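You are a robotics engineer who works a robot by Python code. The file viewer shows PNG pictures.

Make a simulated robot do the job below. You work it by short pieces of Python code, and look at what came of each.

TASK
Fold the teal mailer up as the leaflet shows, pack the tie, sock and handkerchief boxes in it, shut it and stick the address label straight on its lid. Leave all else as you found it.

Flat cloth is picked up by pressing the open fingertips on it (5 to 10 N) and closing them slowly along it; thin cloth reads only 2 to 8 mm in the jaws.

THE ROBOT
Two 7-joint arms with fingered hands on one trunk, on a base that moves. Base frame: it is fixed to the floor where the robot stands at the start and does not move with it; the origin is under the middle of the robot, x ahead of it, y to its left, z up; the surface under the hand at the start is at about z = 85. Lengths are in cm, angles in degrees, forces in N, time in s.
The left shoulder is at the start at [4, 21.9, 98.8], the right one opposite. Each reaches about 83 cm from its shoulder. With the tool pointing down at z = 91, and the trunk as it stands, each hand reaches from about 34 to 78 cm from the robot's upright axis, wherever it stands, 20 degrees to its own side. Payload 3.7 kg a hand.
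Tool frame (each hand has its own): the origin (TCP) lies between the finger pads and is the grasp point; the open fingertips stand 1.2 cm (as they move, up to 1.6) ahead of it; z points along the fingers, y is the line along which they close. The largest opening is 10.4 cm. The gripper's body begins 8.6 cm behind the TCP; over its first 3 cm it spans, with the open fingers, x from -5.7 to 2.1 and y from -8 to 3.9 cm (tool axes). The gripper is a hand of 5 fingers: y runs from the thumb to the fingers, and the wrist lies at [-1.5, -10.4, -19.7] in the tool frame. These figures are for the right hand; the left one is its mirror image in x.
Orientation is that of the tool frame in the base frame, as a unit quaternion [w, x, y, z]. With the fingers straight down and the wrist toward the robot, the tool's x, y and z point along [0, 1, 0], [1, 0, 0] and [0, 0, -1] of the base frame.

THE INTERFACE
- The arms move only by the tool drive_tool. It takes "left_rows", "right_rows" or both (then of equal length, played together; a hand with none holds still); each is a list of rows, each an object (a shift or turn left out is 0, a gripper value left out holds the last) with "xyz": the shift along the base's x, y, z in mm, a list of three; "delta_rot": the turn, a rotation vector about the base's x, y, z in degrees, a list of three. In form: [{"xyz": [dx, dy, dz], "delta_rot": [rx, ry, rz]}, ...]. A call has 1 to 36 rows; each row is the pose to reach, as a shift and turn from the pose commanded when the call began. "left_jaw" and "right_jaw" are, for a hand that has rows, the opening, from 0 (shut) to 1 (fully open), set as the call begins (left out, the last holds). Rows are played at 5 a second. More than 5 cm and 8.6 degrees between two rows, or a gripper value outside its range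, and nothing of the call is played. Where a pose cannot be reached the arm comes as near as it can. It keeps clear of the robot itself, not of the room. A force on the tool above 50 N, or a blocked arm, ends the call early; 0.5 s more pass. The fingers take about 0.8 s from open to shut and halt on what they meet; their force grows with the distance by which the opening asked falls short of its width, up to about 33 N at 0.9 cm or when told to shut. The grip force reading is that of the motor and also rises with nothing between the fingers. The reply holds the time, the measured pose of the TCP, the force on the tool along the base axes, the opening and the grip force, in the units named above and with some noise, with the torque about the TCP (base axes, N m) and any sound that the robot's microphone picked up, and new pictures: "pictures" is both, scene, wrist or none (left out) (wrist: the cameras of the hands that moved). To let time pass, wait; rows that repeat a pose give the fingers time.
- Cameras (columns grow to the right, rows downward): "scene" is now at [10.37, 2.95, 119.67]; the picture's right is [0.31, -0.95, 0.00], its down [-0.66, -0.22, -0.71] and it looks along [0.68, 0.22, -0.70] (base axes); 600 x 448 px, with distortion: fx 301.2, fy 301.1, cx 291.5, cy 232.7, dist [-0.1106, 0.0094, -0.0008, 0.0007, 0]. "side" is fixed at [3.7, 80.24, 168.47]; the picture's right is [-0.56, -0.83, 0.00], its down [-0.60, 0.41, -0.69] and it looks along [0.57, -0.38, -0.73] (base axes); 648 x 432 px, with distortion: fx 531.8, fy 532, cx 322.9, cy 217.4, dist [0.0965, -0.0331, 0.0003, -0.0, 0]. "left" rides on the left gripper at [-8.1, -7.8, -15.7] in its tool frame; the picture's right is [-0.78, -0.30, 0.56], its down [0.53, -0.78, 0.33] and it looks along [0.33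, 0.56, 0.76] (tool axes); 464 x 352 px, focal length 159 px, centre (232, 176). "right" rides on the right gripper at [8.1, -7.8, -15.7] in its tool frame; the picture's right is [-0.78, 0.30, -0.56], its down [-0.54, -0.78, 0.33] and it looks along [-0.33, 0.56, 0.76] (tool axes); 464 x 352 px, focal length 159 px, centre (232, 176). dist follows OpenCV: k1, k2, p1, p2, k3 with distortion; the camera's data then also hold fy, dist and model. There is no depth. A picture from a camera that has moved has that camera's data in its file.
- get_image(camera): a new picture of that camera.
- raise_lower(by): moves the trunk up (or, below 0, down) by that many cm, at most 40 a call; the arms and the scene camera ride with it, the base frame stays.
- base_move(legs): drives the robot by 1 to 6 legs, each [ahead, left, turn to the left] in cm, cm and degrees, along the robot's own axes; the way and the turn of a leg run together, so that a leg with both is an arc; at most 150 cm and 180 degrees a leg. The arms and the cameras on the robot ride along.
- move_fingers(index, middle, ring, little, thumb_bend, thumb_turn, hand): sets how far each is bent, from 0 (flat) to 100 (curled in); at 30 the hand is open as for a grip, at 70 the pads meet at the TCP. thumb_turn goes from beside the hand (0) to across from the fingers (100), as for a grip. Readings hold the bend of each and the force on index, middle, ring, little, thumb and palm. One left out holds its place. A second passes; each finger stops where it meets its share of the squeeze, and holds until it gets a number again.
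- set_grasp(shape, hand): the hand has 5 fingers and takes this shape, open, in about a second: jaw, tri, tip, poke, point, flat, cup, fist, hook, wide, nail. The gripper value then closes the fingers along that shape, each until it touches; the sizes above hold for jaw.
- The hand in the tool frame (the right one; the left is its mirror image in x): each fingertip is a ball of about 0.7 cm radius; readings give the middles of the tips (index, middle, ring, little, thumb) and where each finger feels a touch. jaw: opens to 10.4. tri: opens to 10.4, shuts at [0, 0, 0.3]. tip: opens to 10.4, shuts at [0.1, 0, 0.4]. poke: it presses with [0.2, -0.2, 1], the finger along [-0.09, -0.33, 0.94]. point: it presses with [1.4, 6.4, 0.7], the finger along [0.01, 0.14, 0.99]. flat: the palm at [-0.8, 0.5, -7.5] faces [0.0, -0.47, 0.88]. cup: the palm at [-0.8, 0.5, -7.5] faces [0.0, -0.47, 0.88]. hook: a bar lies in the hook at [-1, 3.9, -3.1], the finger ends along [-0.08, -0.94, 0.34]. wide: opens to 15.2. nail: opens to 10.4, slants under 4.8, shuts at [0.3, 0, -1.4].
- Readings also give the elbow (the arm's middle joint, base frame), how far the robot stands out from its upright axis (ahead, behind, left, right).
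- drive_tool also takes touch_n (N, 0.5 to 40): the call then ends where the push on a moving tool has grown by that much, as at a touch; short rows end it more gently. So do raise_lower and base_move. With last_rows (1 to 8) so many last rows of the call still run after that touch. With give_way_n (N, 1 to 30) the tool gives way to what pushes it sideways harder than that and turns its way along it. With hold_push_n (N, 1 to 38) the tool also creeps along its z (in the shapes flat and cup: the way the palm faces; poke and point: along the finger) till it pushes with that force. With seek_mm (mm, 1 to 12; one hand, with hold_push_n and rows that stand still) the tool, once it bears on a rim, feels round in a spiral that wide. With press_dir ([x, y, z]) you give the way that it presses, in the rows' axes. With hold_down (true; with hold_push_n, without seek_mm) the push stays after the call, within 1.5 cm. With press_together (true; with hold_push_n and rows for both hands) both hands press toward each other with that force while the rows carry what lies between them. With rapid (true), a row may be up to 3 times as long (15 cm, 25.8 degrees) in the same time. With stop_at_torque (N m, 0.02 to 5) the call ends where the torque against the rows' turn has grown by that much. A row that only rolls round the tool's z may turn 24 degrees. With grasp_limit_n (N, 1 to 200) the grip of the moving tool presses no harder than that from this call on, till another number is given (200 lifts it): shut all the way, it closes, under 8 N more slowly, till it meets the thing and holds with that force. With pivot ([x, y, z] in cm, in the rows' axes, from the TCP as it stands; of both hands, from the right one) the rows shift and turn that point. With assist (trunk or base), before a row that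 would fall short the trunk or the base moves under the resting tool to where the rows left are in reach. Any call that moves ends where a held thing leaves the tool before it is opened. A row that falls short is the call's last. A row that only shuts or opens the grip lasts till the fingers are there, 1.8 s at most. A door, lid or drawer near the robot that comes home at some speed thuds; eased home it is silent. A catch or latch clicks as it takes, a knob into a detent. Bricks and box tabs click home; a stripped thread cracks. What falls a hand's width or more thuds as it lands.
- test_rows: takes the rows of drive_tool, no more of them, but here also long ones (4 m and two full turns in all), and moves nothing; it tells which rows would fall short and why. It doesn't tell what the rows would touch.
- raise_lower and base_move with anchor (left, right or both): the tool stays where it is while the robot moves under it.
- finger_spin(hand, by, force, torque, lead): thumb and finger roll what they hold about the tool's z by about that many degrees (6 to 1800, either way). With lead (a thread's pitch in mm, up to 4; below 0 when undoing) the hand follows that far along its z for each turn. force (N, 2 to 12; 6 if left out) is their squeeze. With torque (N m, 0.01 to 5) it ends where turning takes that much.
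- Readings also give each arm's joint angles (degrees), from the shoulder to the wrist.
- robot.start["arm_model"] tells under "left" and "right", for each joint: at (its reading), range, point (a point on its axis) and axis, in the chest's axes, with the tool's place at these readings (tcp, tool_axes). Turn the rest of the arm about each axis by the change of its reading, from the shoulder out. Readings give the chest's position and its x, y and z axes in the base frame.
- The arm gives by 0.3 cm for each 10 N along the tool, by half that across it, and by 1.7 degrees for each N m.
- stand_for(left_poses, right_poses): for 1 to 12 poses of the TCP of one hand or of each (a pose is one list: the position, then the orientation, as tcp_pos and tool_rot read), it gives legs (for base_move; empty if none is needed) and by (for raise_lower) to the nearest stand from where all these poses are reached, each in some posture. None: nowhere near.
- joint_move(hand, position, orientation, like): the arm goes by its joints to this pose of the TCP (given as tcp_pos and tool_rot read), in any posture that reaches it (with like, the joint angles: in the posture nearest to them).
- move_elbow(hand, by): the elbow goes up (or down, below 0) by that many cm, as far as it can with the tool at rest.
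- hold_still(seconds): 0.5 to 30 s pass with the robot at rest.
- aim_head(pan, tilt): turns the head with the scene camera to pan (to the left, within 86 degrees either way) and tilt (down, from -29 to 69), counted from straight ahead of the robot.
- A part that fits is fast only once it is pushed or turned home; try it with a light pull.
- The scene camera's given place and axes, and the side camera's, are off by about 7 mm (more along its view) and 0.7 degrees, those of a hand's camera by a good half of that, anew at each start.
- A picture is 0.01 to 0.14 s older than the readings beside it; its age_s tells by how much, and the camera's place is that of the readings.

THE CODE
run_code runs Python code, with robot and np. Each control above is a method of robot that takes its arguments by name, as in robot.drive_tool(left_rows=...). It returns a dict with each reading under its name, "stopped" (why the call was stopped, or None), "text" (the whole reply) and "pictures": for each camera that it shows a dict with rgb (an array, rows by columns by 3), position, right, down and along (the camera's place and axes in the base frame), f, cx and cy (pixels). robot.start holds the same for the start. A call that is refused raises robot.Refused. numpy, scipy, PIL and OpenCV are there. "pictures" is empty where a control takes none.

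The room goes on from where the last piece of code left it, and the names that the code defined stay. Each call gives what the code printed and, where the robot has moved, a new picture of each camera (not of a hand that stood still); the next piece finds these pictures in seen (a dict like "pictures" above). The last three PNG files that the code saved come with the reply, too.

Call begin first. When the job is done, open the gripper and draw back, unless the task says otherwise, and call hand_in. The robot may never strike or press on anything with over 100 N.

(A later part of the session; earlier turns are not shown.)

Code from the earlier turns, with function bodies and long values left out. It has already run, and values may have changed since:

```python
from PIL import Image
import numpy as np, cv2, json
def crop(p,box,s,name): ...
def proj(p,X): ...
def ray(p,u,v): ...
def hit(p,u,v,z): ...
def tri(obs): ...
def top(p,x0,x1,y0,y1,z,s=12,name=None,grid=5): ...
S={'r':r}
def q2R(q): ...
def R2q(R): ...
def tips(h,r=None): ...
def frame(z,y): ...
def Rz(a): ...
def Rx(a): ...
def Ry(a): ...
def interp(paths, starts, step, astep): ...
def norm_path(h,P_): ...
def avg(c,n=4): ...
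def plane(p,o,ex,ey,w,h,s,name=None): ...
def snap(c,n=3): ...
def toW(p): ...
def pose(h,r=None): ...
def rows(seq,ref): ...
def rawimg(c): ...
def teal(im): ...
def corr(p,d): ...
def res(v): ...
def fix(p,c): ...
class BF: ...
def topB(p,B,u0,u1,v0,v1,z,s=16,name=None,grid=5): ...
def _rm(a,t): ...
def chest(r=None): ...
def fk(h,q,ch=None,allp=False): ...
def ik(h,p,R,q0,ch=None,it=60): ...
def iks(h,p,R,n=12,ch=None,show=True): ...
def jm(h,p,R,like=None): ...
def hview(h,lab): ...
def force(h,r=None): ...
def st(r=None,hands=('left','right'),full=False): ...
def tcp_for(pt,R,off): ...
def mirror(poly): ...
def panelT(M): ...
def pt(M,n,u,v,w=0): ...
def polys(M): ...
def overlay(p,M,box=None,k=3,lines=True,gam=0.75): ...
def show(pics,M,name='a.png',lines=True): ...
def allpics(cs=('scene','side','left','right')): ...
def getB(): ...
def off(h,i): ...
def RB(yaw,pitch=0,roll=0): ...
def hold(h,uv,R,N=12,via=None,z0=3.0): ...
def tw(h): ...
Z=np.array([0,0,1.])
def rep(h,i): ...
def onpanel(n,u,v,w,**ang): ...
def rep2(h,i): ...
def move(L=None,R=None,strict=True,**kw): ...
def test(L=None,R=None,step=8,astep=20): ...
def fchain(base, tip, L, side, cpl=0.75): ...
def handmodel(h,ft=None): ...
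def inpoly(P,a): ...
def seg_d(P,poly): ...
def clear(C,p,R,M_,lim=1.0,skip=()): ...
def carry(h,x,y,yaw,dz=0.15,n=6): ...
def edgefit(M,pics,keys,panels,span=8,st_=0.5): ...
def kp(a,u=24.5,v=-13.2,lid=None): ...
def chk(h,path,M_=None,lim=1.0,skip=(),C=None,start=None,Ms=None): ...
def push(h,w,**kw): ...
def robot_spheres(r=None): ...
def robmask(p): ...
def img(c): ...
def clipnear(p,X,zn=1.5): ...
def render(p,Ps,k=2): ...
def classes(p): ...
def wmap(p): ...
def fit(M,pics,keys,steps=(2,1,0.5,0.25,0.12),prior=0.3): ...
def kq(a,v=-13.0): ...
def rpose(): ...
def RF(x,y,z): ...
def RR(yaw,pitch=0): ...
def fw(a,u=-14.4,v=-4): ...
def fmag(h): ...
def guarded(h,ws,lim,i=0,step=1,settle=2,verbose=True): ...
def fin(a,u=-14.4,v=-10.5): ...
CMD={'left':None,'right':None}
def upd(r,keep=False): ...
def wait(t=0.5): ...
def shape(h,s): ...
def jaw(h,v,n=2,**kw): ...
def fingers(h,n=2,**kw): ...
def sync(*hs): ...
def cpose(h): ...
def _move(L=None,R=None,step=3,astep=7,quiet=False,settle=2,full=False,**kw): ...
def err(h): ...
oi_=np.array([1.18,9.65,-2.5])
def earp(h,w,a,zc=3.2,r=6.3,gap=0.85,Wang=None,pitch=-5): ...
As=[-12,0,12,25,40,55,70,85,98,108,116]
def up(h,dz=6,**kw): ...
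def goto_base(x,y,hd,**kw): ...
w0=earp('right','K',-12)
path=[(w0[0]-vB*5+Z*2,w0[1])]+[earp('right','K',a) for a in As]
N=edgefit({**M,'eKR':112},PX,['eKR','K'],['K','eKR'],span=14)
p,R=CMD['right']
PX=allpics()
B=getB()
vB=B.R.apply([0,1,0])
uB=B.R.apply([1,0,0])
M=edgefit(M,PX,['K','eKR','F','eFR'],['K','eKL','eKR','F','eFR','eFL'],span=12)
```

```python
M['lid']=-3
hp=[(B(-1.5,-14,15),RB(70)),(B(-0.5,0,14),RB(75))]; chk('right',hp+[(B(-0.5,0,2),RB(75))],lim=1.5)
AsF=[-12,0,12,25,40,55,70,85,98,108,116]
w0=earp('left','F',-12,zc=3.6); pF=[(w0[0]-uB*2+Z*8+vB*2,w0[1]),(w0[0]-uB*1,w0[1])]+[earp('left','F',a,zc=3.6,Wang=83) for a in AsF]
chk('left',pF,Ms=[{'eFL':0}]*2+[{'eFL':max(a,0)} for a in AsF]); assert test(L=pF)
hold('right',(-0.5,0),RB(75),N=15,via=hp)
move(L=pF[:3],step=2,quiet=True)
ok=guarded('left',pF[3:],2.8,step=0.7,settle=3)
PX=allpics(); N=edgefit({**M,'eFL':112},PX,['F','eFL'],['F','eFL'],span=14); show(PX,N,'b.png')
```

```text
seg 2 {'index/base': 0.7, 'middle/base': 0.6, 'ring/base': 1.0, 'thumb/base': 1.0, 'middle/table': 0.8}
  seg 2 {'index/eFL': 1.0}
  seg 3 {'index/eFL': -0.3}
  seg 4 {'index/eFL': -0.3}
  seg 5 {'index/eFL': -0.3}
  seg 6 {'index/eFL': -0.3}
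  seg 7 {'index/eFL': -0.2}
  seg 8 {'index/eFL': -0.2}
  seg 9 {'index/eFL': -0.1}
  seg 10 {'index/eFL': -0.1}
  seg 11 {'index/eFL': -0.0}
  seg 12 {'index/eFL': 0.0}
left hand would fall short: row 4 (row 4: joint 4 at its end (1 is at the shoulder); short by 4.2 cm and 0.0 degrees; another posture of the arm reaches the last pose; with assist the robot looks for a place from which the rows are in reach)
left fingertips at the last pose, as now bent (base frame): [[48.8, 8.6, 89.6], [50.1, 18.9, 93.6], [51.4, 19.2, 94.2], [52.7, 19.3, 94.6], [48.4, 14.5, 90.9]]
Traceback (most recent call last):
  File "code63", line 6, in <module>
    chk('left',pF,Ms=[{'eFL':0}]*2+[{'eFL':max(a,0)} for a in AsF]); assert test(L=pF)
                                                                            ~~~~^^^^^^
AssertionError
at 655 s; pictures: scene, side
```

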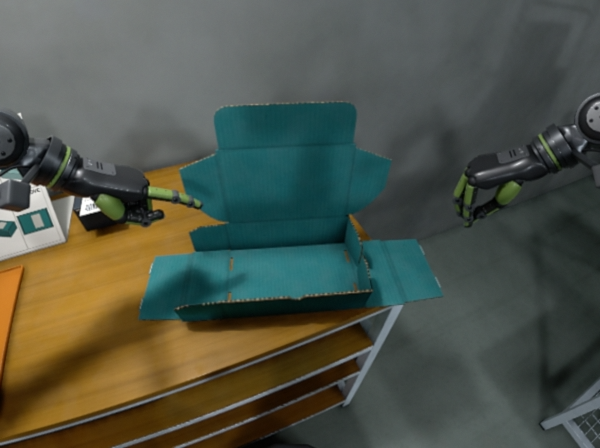

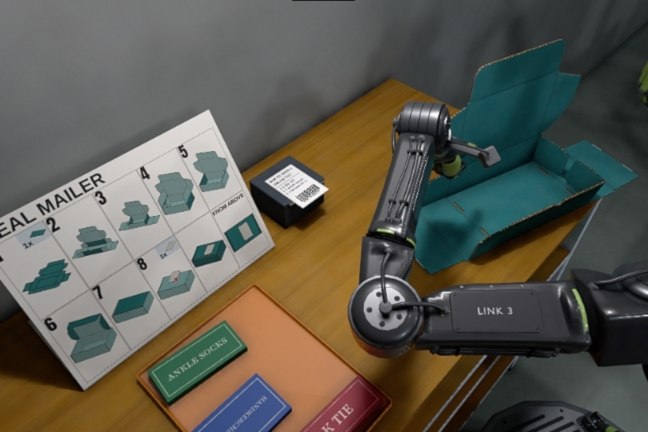

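```python
def earp(h,w,a,zc=3.2,r=6.3,gap=0.85,Wang=None,pitch=-5):
    sg=1 if h=='left' else -1; s_='L' if sg==1 else 'R'; n='e'+w+s_
    yaw=np.interp(a,[0,90],[76,85]) if w=='F' else np.interp(a,[0,60,120],[88,84,80])
    R=RB(-sg*yaw,pitch)
    return (tcp_for(onpanel(n,(8.15+zc)*(-1 if w=='F' else 1),sg*(12.45+r),-gap,**{n:a,w:Wang or M[w]}),R,oi_*[-sg,1,1]),R)
w0=earp('left','F',-12,zc=3.6); pF=[(w0[0]-uB*1+Z*7+vB*4,w0[1]),(w0[0]-uB*1+vB*2,w0[1])]+[earp('left','F',a,zc=3.6,Wang=83) for a in AsF]
chk('left',pF[:4]); assert test(L=pF)
hold('right',(-0.5,0),RB(75),N=15,via=hp)
move(L=pF[:3],step=2,quiet=True)
ok=guarded('left',pF[3:],2.8,step=0.7,settle=3)
PX=allpics(); N=edgefit({**M,'eFL':112},PX,['F','eFL'],['F','eFL'],span=14); show(PX,N,'b.png')
```

```text
seg 2 {'index/eFL': 0.8}
  seg 3 {'index/eFL': -0.5}
  > right_still pressing with: 15
right p [ 48.9  -13.1   86.41] z [ 0.01  0.01 -1.  ] y [0.53 0.85 0.01] F [-0.7  0.6 14.4] w 0.0 ff [0.0, 0.1, 0.0, 0.0, 0.1, 0.0]
   j [63.2, 27.2, -67.1, 93.3, 80.5, -65.4, -23.3] elb [ 20. -38. 102.] bend [71.0, 71.0, 71.0, 71.0, 75.0, 100.0] tips [[48.4, -12.6, 86.0], [50.0, -13.2, 86.1], [51.4, -14.3, 86.4], [52.9, -14.9, 87.7], [49.1, -13.0, 86.4]]
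[-9.44 18.82  3.35] F [-0.1  0.1  0. ] [0.4, 0.0, 0.0, 0.0, 0.0, 0.1] None []
[-8.18 18.73  3.4 ] F [-0.8  0.3 -0.1] [0.6, 0.0, 0.0, 0.1, 0.1, 0.0] None []
[-6.67 18.22  4.02] F [-0.8  0.6 -0.2] [1.4, 0.0, 0.0, 0.0, 0.0, 0.1] None []
[-6.04 17.42  4.21] F [-0.6  0.4 -0.1] [0.8, 0.0, 0.1, 0.0, 0.1, 0.0] None []
[-3.84 16.19  4.88] F [-0.3  0.8 -0.2] [0.7, 0.1, 0.0, 0.0, 0.0, 0.0] None []
[-2.42 15.42  4.2 ] F [-0.   0.7 -0.2] [0.6, 0.0, 0.1, 0.0, 0.1, 0.0] None []
[-3.45 13.98  4.11] F [ 0.2  0.9 -0.1] [0.5, 0.0, 0.1, 0.1, 0.0, 0.0] None []
[-1.7  12.7   4.04] F [ 0.4  0.6 -0.1] [0.6, 0.0, 0.0, 0.0, 0.0, 0.0] None []
[-1.92 10.67  5.15] F [ 3.7 -0.8  2.5] [8.5, 0.1, 0.2, 0.1, 0.0, 0.1] None []
GUARD 8.5
edge {'F': 73.0, 'eFL': 110.0}
at 687 s; pictures: scene, right, left, side, b.png
```

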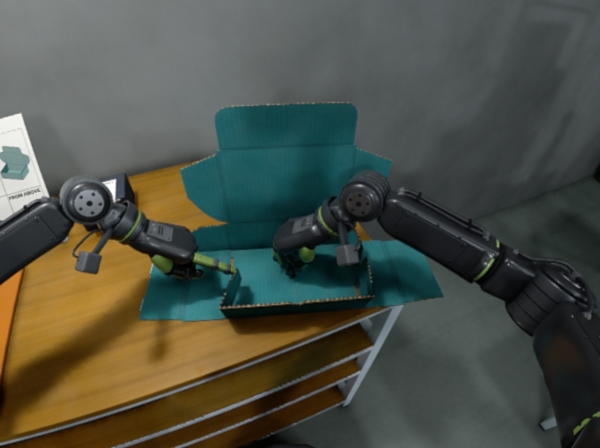

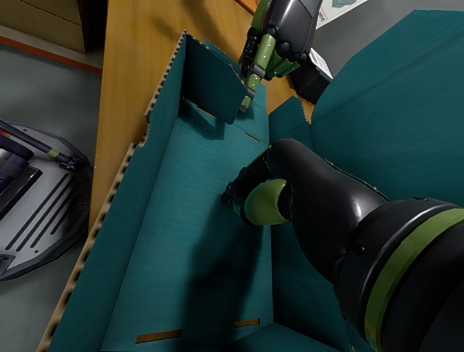

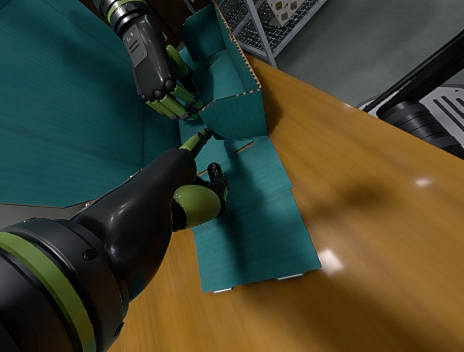

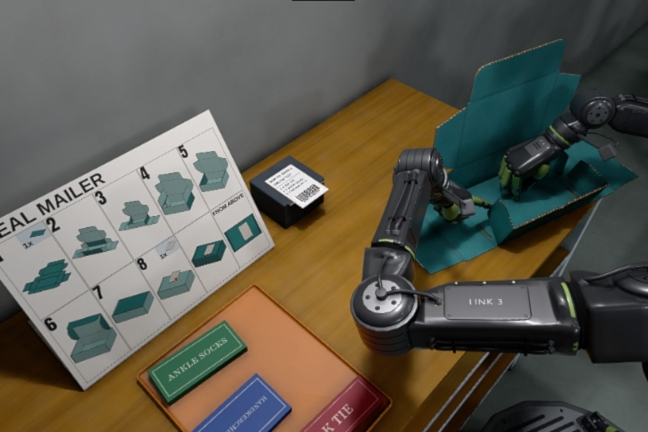

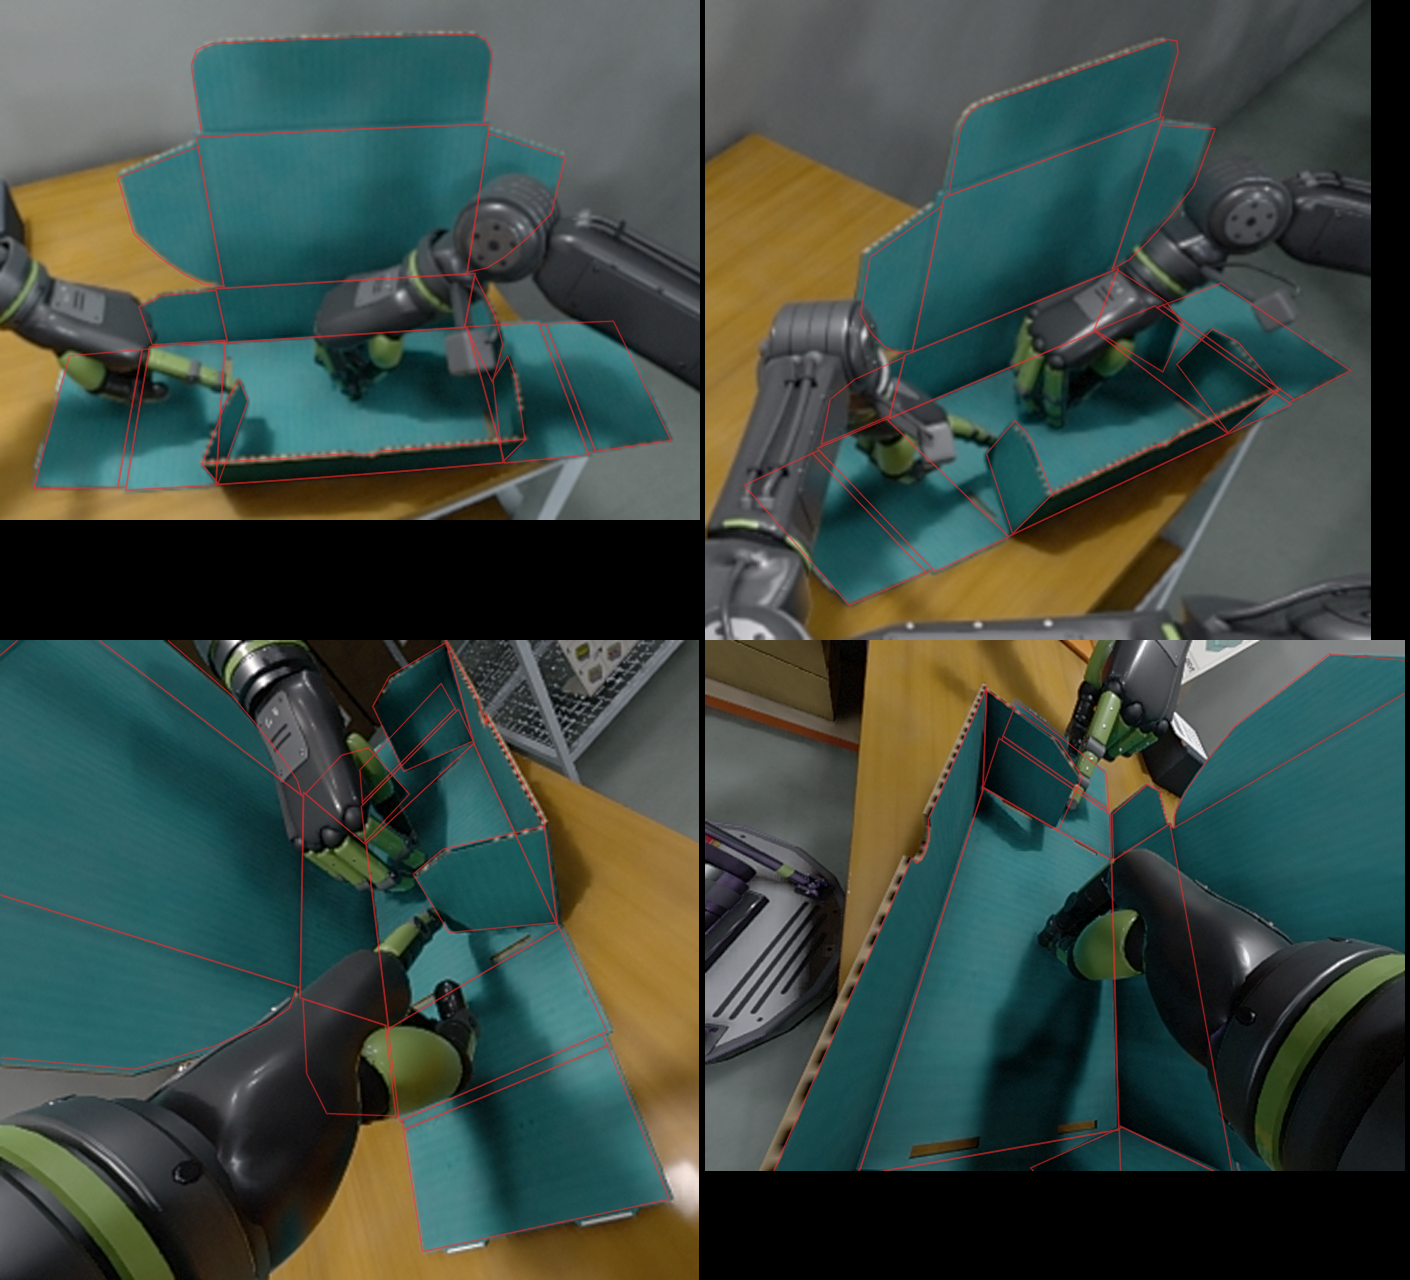

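```python
p,R=CMD['left']; move(L=[(p+vB*3+uB*0.3,R),(p+vB*9+Z*3,R)],step=1,quiet=True)
AsK=[-12,0,12,25,40,55,70,85,98,108,115]
kw=dict(zc=3.0,r=5.8,Wang=90)
w0=earp('left','K',-14,**kw); pK=[(w0[0]+vB*6+Z*3-uB*4,w0[1]),(w0[0]+vB*5+Z*1,w0[1])]+[earp('left','K',a,**kw) for a in AsK]
chk('left',pK[:4],M_={**M,'eFL':80}); assert test(L=pK)
move(L=pK[:3],step=2,quiet=True)
ok=guarded('left',pK[3:],2.8,step=0.7,settle=3)
if ok:
    p,R=CMD['left']; move(L=[(p+vB*4+Z*0.3,R),(p+vB*10+Z*5,R)],step=1,quiet=True)
PX=allpics(); M.update(eFL=78,eKL=80,F=77); M=edgefit(M,PX,['F','eFL','K','eKL','eFR','eKR'],['F','eFL','eFR','K','eKL','eKR'],span=12); show(PX,M,'b.png')
```

```text
seg 3 {'index/eKL': 0.0}
[ 8.92 18.04  2.91] F [-0.1  0.2  0.2] [0.0, 0.0, 0.1, 0.1, 0.0, 0.0] None []
[ 7.83 17.34  3.9 ] F [ 0.5  0.3 -0.3] [0.4, 0.0, 0.0, 0.2, 0.0, 0.0] None []
[ 6.47 17.71  3.31] F [ 1.2  0.7 -0.6] [0.8, 0.0, 0.1, 0.1, 0.1, 0.1] None []
[ 4.37 17.03  3.14] F [ 1.   0.7 -0.1] [1.4, 0.1, 0.1, 0.1, 0.1, 0.0] None []
[ 3.24 16.39  2.94] F [ 0.7  0.5 -0.1] [0.7, 0.1, 0.1, 0.0, 0.1, 0.0] None []
[ 4.14 14.64  3.83] F [ 0.2  0.9 -0.1] [1.3, 0.0, 0.0, 0.0, 0.0, 0.0] None []
[ 1.51 14.33  2.22] F [0.1 0.9 0. ] [0.4, 0.0, 0.0, 0.0, 0.0, 0.0] None []
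[ 2.38 11.73  3.64] F [-0.1  0.8 -0.1] [0.9, 0.1, 0.0, 0.0, 0.0, 0.1] None []
[ 3.62 11.75  2.86] F [-0.7  0.8 -0.2] [0.8, 0.0, 0.1, 0.1, 0.0, 0.0] None []
[ 1.32 10.6   2.95] F [-0.7  0.8  0.2] [0.6, 0.0, 0.0, 0.0, 0.0, 0.0] None []
edge {'F': 75.0, 'eFL': 69.0, 'K': 89.5, 'eKL': 84.5, 'eFR': 95.5, 'eKR': 83.5}
at 713 s; pictures: scene, left, side, b.png
```

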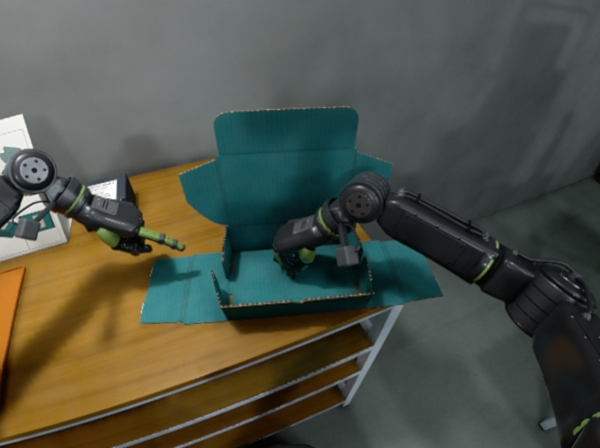

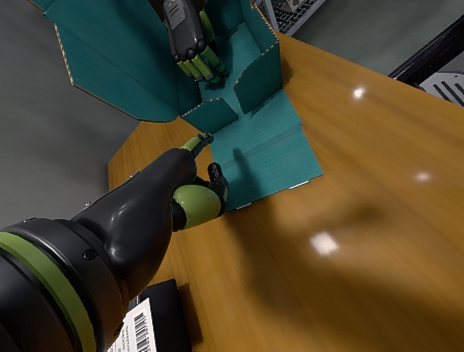

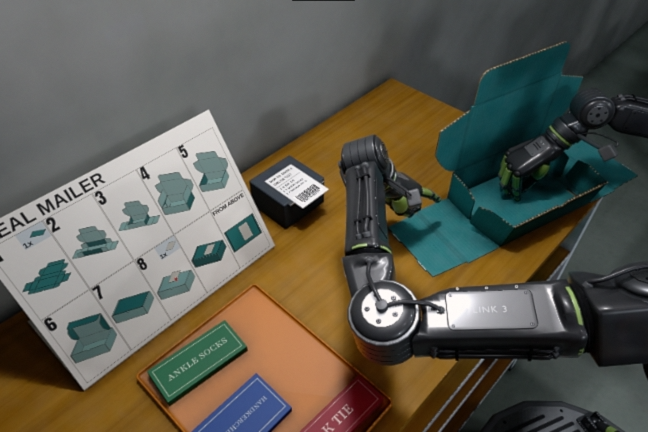

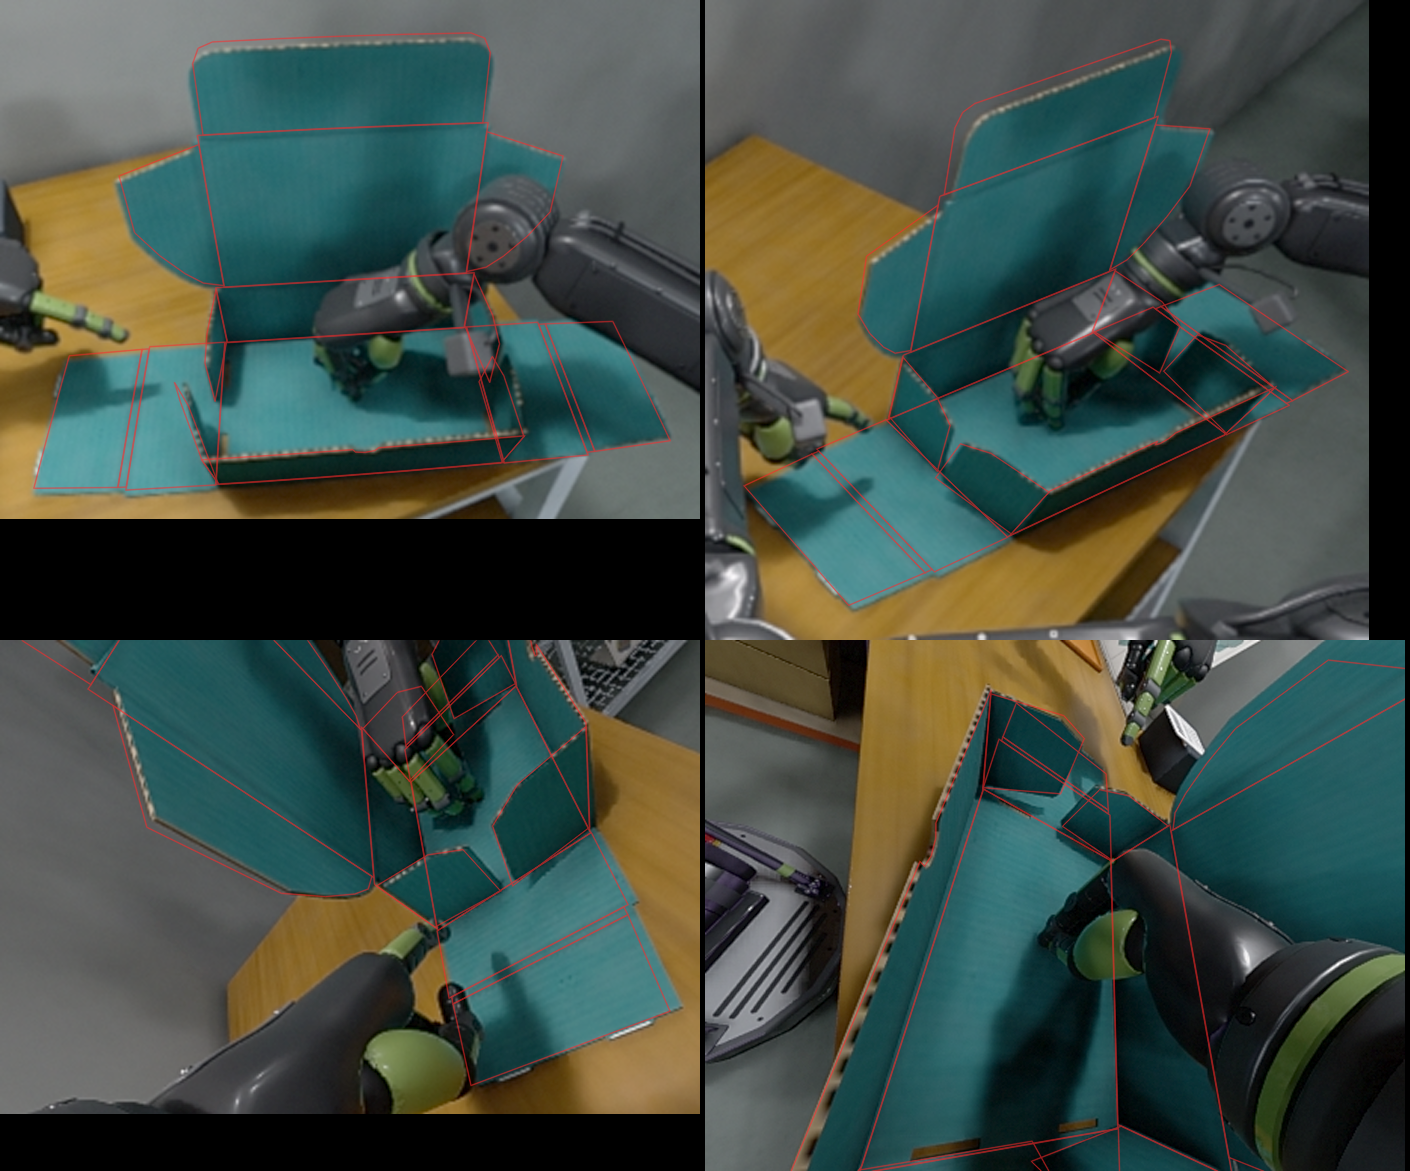

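```python
M.update(eFR=87,eKR=82,lid=-1)
kw=dict(zc=3.2,r=5.0,Wang=75)
pF=[earp('left','F',a,**kw) for a in (50,70,90,105,116)]
chk('left',pF[:1]); assert test(L=pF)
move(L=pF[0],step=2,quiet=True)
guarded('left',pF[1:],2.8,step=0.7,settle=3)
p,R=CMD['left']; move(L=[(p+vB*4+uB*0.5,R),(p+vB*10+Z*4,R)],step=1,quiet=True)
def fwl(a,u=-14.0,v=6):
    R=RB(-62,0); return (tcp_for(onpanel('F',u,v,-0.85,F=a),R,oi_*[-1,1,1]),R)
p1,R1=fwl(62); path=[(p1+vB*14+Z*2,RB(-72)),(p1,R1)]
M['eFL']=80; chk('left',path,lim=1.2); assert test(L=path+[fwl(95)])
move(L=path,step=2,quiet=True)
guarded('left',[fwl(a) for a in (78,86,91,95)],4,step=0.5,settle=3)
PX=allpics(); N=edgefit({**M,'F':90},PX,['F'],['F'],span=10)
push('left',fwl(66),step=1)
PX=allpics(); M['F']=82; M=edgefit(M,PX,['F','eFL','eFR'],['F','eFL','eFR'],span=10); show(PX,M,'b.png')
```

```text
[-4.62 15.04  4.06] F [ 0.3 -0.4 -0.3] [0.0, 0.1, 0.0, 0.0, 0.1, 0.1] None []
[-4.09 13.32  4.36] F [-0.2  0.5 -0.2] [0.3, 0.1, 0.0, 0.0, 0.0, 0.0] None []
[-4.11 11.1   5.28] F [0.5 0.4 0.1] [0.7, 0.0, 0.0, 0.0, 0.1, 0.0] None []
[-3.9  10.53  4.81] F [ 0.3  0.4 -0.1] [0.5, 0.0, 0.0, 0.0, 0.1, 0.0] None []
  seg 1 {'index/F': 1.2}
[-10.11   6.02   5.8 ] F [-0.2  0.2 -0.5] [0.0, 0.0, 0.1, 0.0, 0.1, 0.1] None []
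[-9.23  6.37  5.25] F [-0.8 -0.1  0.2] [0.7, 0.1, 0.0, 0.0, 0.0, 0.0] None []
[-9.22  6.    5.65] F [-5.  -0.9  0.3] [5.5, 0.1, 0.0, 0.0, 0.0, 0.0] None []
GUARD 5.5
edge {'F': 87.5}
edge {'F': 85.5, 'eFL': 79.5, 'eFR': 92.5}
at 734 s; pictures: scene, left, side, b.png
```

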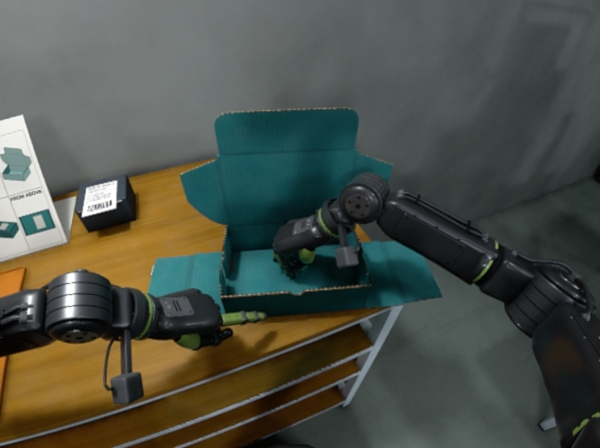

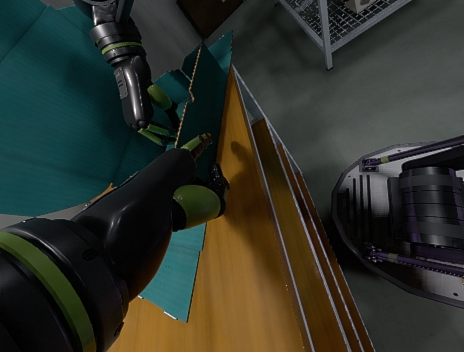

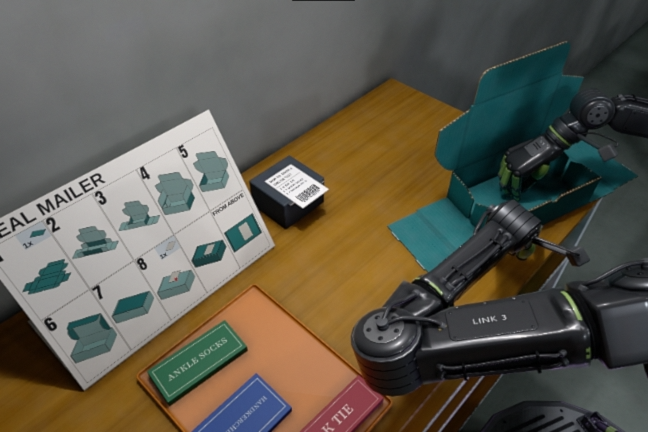

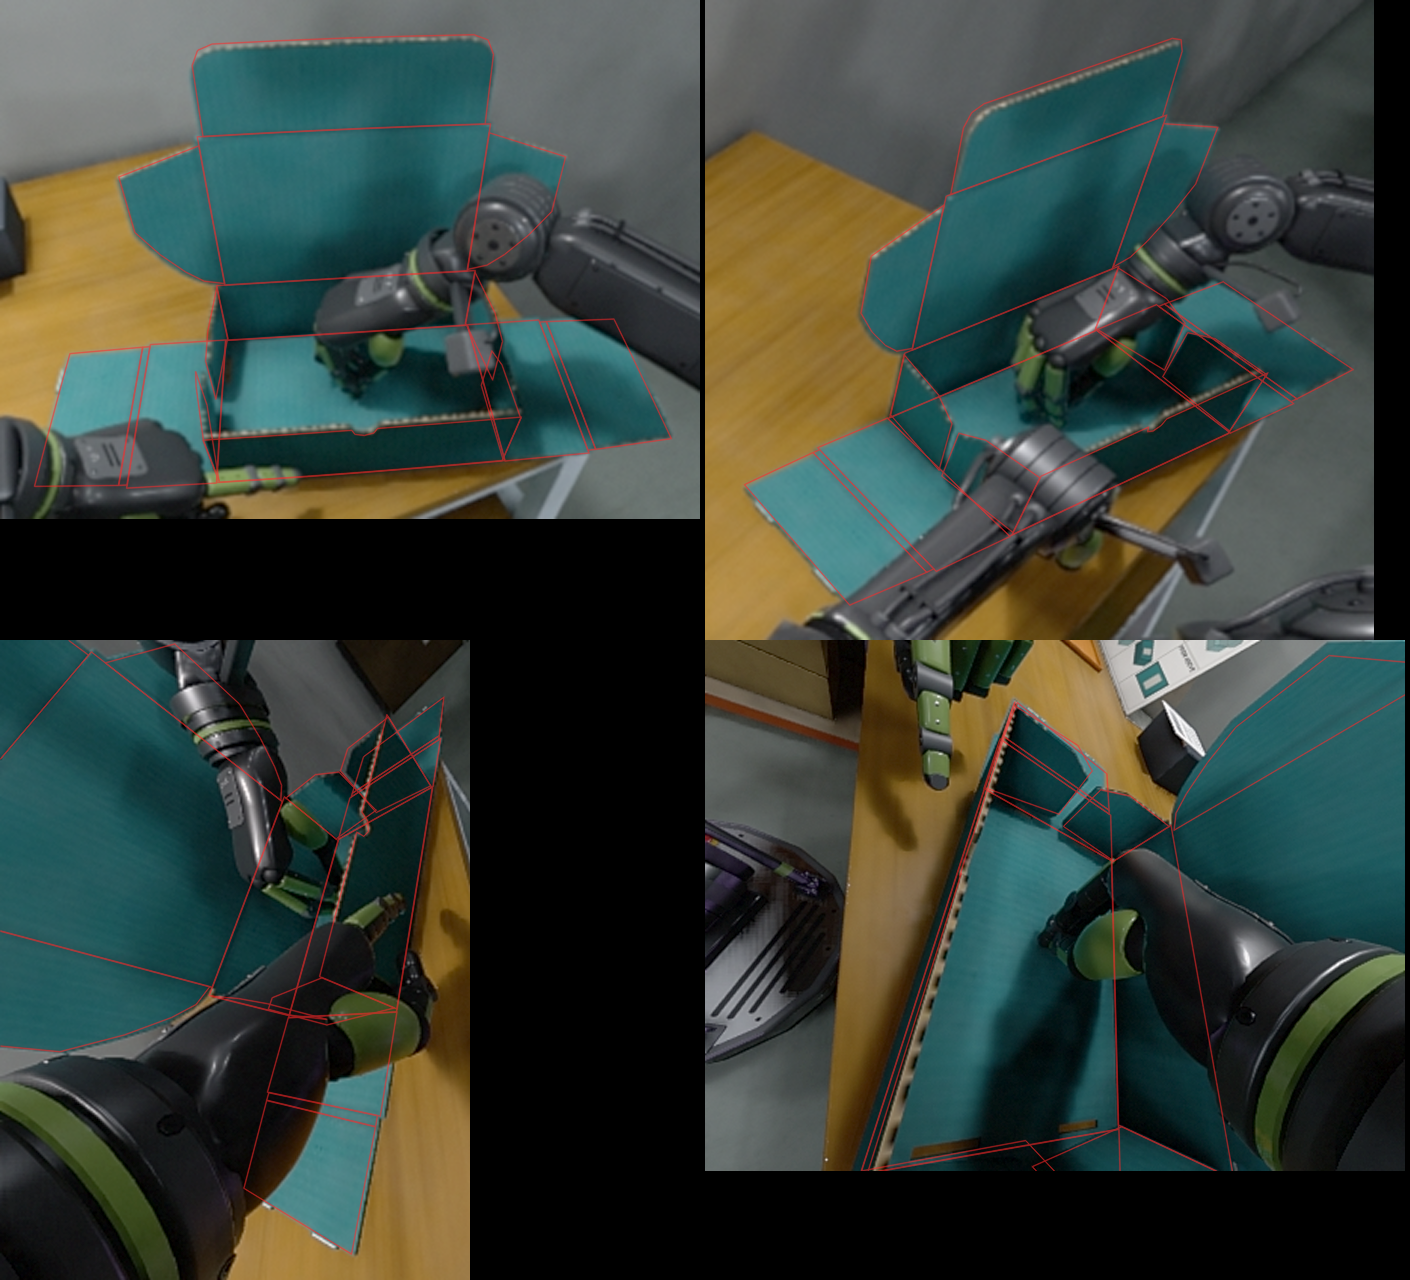

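```python
p,R=CMD['left']; move(L=[(p+vB*8+Z*6-uB*1,RB(-70)),(B(-3,26,17),RB(-70))],quiet=True)
up('right',13); move(R=[(B(-2,-18,16),RB(75)),(B(-3,-34,16),RB(70))],quiet=True)
shape('left','jaw'); jaw('left',0,6)
JT={}
for w in (1,0.85,0.7,0.55,0.4,0.25,0.12):
    jaw('right',w,6); JT[w]=np.array(S['r']['right_fingertips']); print(w,S['r']['right_grip_width'],JT[w][[0,1,2,4]].tolist())
jaw('right',1,6)
goto_base(5.5,-5,-13,anchor='both'); st(full=True)
PX=allpics(); M.update(eFR=88); M=fit(M,PX,['x','y','yaw','sx','sy','lid','dR','dL','tuck','oR','oL']); B=getB(); vB=B.R.apply([0,1,0]); uB=B.R.apply([1,0,0]); show(PX,M,'b.png')
```

```text
1 9.61 [[0.62, 5.48, 0.39], [-1.15, 5.95, 0.42], [-2.83, 6.01, 0.05], [0.05, -5.96, 0.06]]
0.85 9.1 [[0.51, 4.9, 0.61], [-1.05, 5.09, 0.32], [-2.89, 5.23, 0.02], [-0.05, -5.18, 0.29]]
0.7 7.19 [[0.57, 4.42, 0.35], [-1.04, 4.32, 0.37], [-2.86, 4.44, 0.07], [-0.06, -4.36, 0.23]]
0.55 5.67 [[0.66, 3.6, 0.35], [-1.15, 3.61, 0.41], [-2.76, 3.65, -0.06], [0.05, -3.73, 0.29]]
0.4 4.02 [[0.62, 2.82, 0.39], [-1.18, 2.79, 0.38], [-2.73, 2.77, 0.02], [-0.04, -2.82, 0.3]]
0.25 2.53 [[0.54, 2.05, 0.39], [-1.09, 2.01, 0.42], [-2.69, 2.12, -0.04], [0.04, -2.15, 0.3]]
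0.12 1.08 [[0.64, 1.32, 0.33], [-1.1, 1.25, 0.43], [-2.72, 1.34, 0.01], [0.02, -1.39, 0.27]]
base [  5.2  -5.  -12.8] None chest z 114.21
left p [ 53.75  13.22 101.64] z [-0. -0. -1.] y [ 0.05 -1.    0.  ] F [ 0.3 -0.7 -0.3] w 0.0 ff [0.1, 0.0, 0.0, 0.0, 0.0, 0.0]
   j [69.1, 67.4, -49.6, 100.5, 111.0, -84.5, -40.8] elb [ 33.  40. 111.] bend [70.0, 72.0, 71.0, 34.0, 73.0, 100.0] tips [[53.1, 12.8, 101.2], [54.7, 13.1, 101.4], [56.6, 13.1, 101.6], [58.4, 8.0, 103.4], [53.9, 13.1, 101.6]]
right p [ 36.02 -44.46  99.85] z [-0.01 -0.   -1.  ] y [ 0.6   0.8  -0.01] F [-0.4 -0.2  0.1] w 10.2 ff [0.0, 0.0, 0.0, 0.0, 0.0, 0.1]
   j [58.0, 81.5, -44.1, 110.8, 113.3, -75.7, -37.9] elb [  3. -59. 112.] bend [31.0, 30.0, 30.0, 31.0, 30.0, 97.0] tips [[39.1, -39.5, 99.6], [40.4, -40.4, 99.4], [41.9, -41.4, 99.8], [42.9, -42.5, 101.7], [32.4, -49.3, 99.7]]
{'x': 48.9, 'y': -12.8, 'yaw': -16.8, 'sx': 0, 'sy': 0.1, 'lid': -1, 'dR': 9.0, 'dL': 5.0, 'tuck': 7.2, 'oR': 0.5, 'oL': -0.5}
at 774 s; pictures: scene, right, left, side, b.png
```

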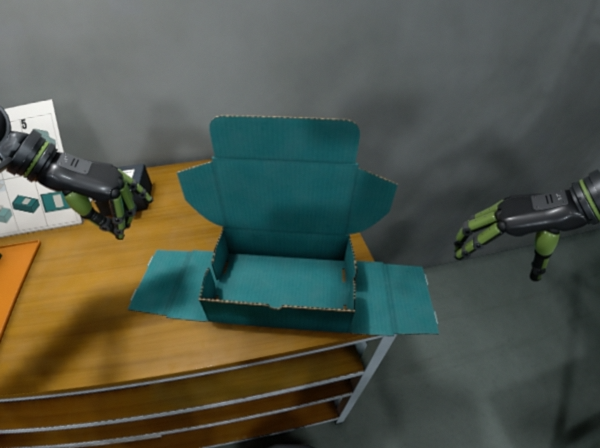

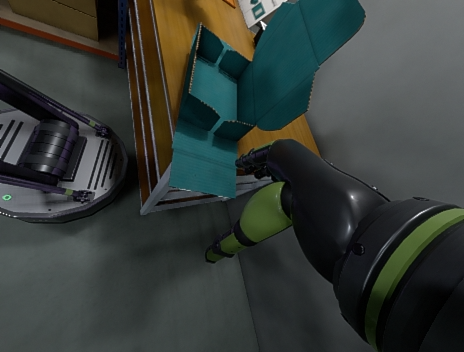

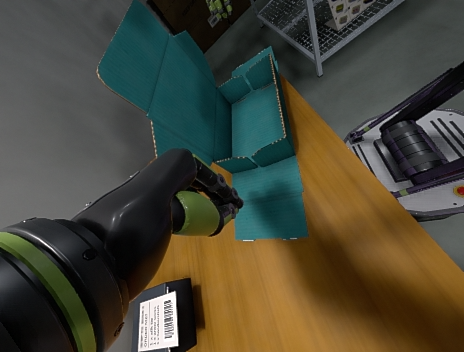

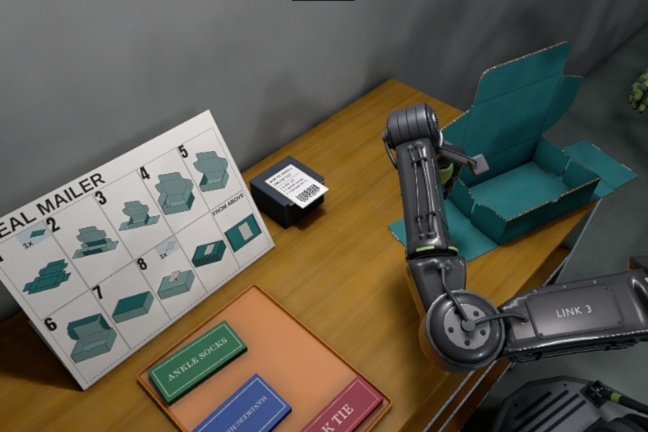

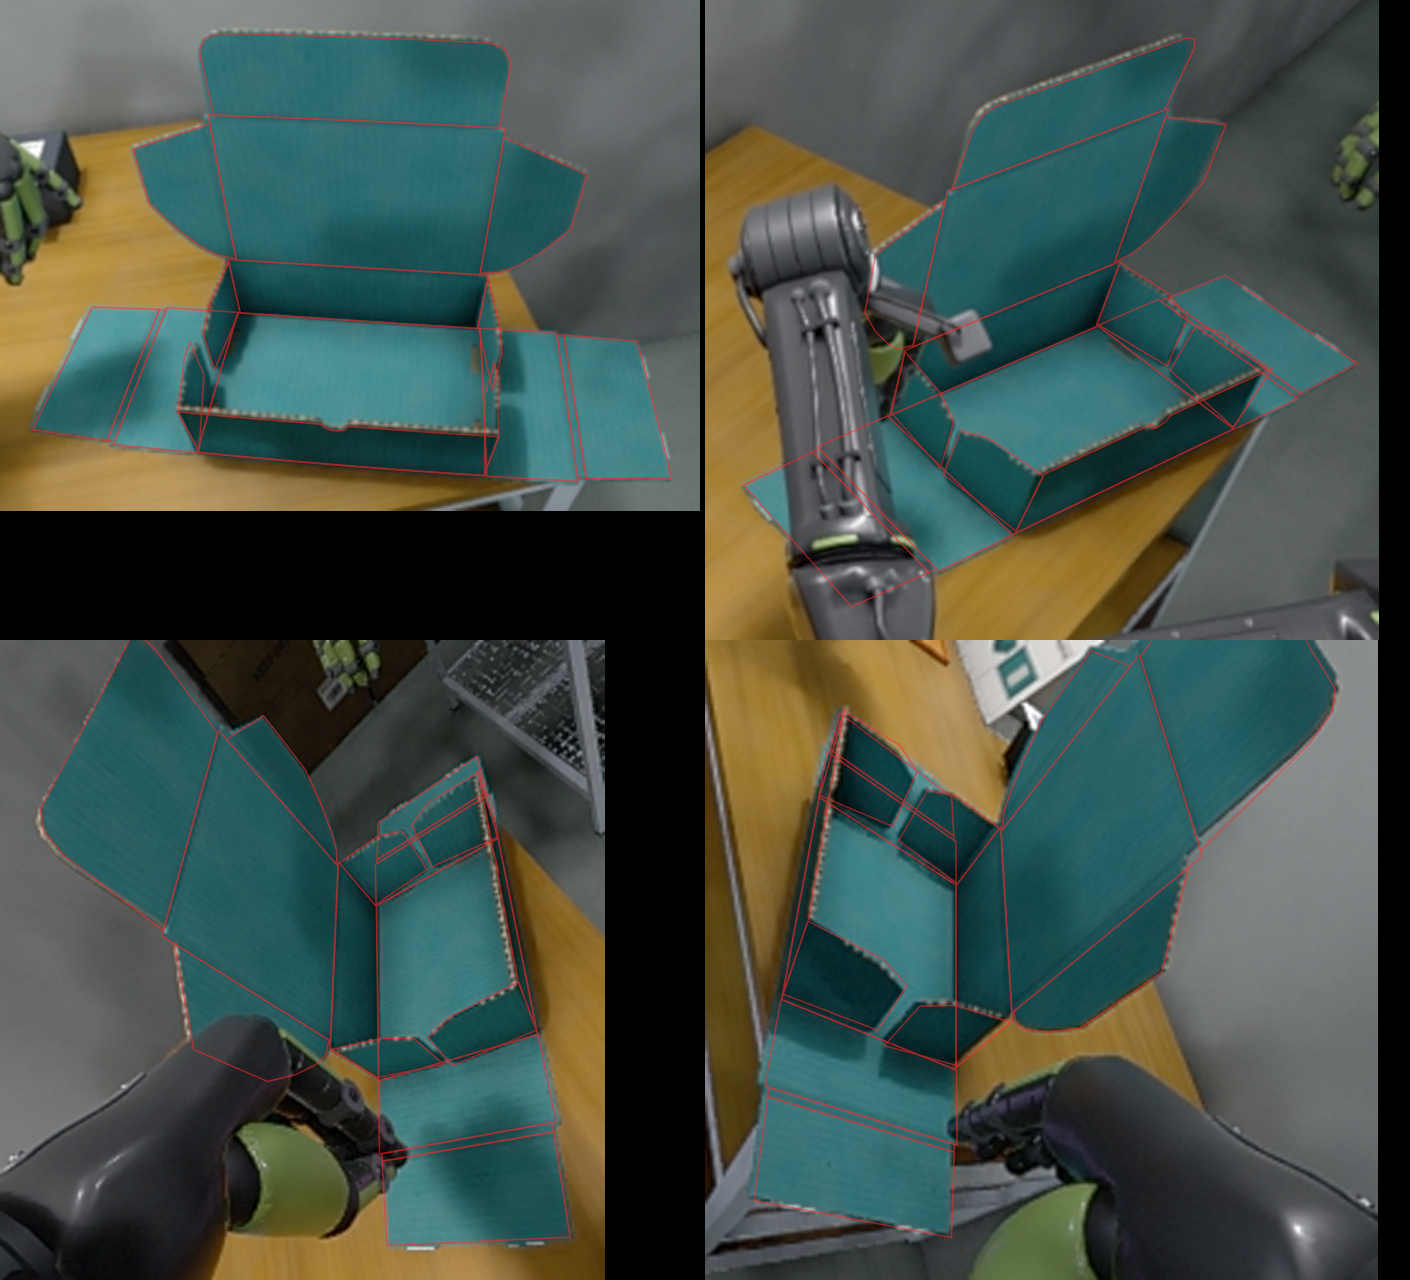

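```python
jaw('left',1,6); jaw('left',0,8); print(S['r']['left_bend'])
hp=[(B(-1.5,14,15),RB(-72)),(B(-1,2.5,14),RB(-78))]; chk('left',hp+[(B(-1,2.5,2),RB(-78))],lim=1.5)
hold('left',(-1,2.5),RB(-78),N=18,via=hp)
Rd=RB(25,30); o=off('right',0)
def dp(u): return (tcp_for(B(u,-16.5,17),Rd,o),Rd)
path=[(tcp_for(B(2,-24,19),RB(50,20),o),RB(50,20)),dp(4)]
chk('right',path+[dp(6.5)],lim=1.5); assert test(R=path+[dp(11)])
move(R=path,quiet=True)
guarded('right',[dp(u) for u in (7,9,10.8)],3,step=0.7)
move(R=dp(4),quiet=True)
PX=allpics(); M.update(dR=0); M=fit(M,PX,['K','lid','dR','dL','tuck']);  M=edgefit(M,PX,['K'],['K','eKL','eKR']); M=fit(M,PX,['lid','dR','dL','tuck']); show(PX,M,'b.png')
```

```text
[71.0, 71.0, 71.0, 71.0, 73.0, 100.0]
  seg 2 {'index/base': 0.5, 'middle/base': 0.6, 'ring/base': 0.9, 'thumb/base': 0.9, 'index/table': 0.8}
  > left_still pressing with: 18
left p [ 49.2  -10.25  86.25] z [ 0.01 -0.01 -1.  ] y [-0.08 -1.    0.  ] F [-1.6  0.4 16.4] w 0.0 ff [0.0, 0.1, 0.1, 0.0, 0.1, 0.1]
   j [60.8, 36.8, -66.8, 102.5, 82.9, -64.5, -24.9] elb [ 41.  27. 102.] bend [73.0, 72.0, 71.0, 71.0, 77.0, 100.0] tips [[48.7, -9.8, 86.2], [50.1, -10.3, 86.2], [51.9, -10.7, 86.3], [53.4, -11.1, 87.5], [49.1, -11.3, 86.5]]
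  seg 1 {'ring/dR': 1.3}
  seg 2 {'middle/dR': -0.8, 'ring/dR': 0.1, 'index/dR': 0.3}
right hand would fall short: row 4 (row 4: joint 4 at its end (1 is at the shoulder); short by 1.2 cm and 3.0 degrees; another posture of the arm reaches the last pose; with assist the robot looks for a place from which the rows are in reach)
right fingertips at the last pose, as now bent (base frame): [[60.3, -19.1, 101.9], [61.1, -20.6, 101.9], [61.6, -22.3, 102.3], [60.9, -24.1, 103.8], [50.9, -23.3, 96.1]]
Traceback (most recent call last):
  File "code68", line 8, in <module>
    chk('right',path+[dp(6.5)],lim=1.5); assert test(R=path+[dp(11)])
                                                ~~~~^^^^^^^^^^^^^^^^^
AssertionError
at 791 s; pictures: scene, left, side
```

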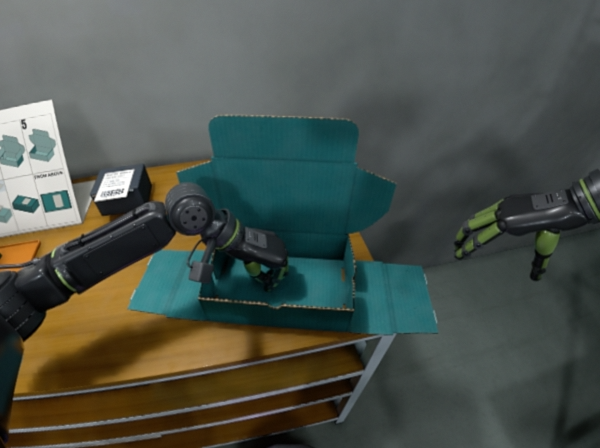

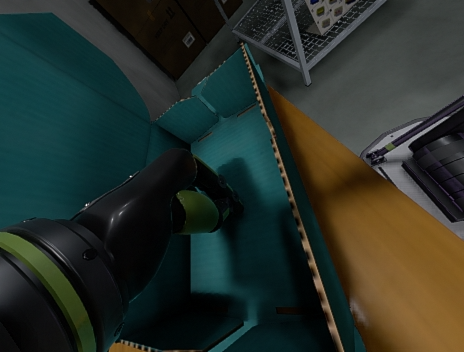

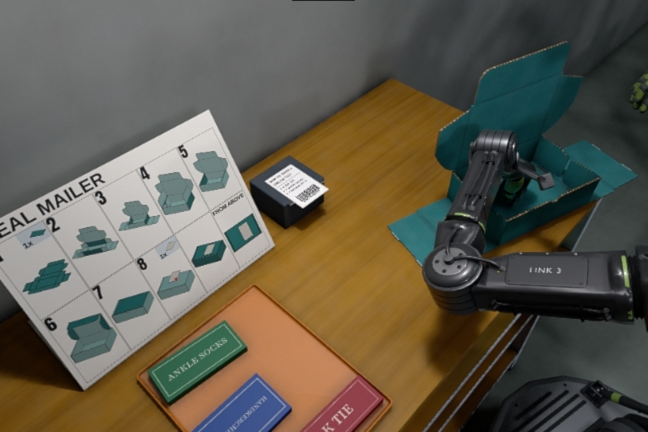

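```python
Rd=RB(42,18); o=off('right',2)
def dp(u): return (tcp_for(B(u,-17,17.5),Rd,o),Rd)
path=[dp(4)]
chk('right',path,lim=1.5); assert test(R=path+[dp(11)])
move(R=path,quiet=True)
guarded('right',[dp(u) for u in (7,9,10.6)],3,step=0.7,i=2)
move(R=dp(4),quiet=True)
PX=allpics(); M.update(dR=0); M=fit(M,PX,['K','lid','dR','dL','tuck']);  M=edgefit(M,PX,['K'],['K','eKL','eKR']); M=fit(M,PX,['lid','dR','dL','tuck']); show(PX,M,'b.png')
```

```text
[  7.12 -16.8   17.51] F [0.1 0.2 0.2] [0.0, 0.1, 0.0, 0.1, 0.0, 0.1] None []
[  9.12 -16.89  17.49] F [ 0.2 -0.3 -0.2] [0.1, 0.1, 0.0, 0.0, 0.0, 0.0] None []
[ 10.59 -16.79  17.5 ] F [ 0.   0.4 -0.1] [0.0, 0.1, 0.1, 0.0, 0.1, 0.0] None []
{'K': 89.5, 'lid': -7.5, 'dR': 4.5, 'dL': 4.5, 'tuck': 7.7}
edge {'K': 90.0}
{'lid': -7.5, 'dR': 2.5, 'dL': 1.5, 'tuck': 5.7}
at 800 s; pictures: scene, right, side, b.png
```

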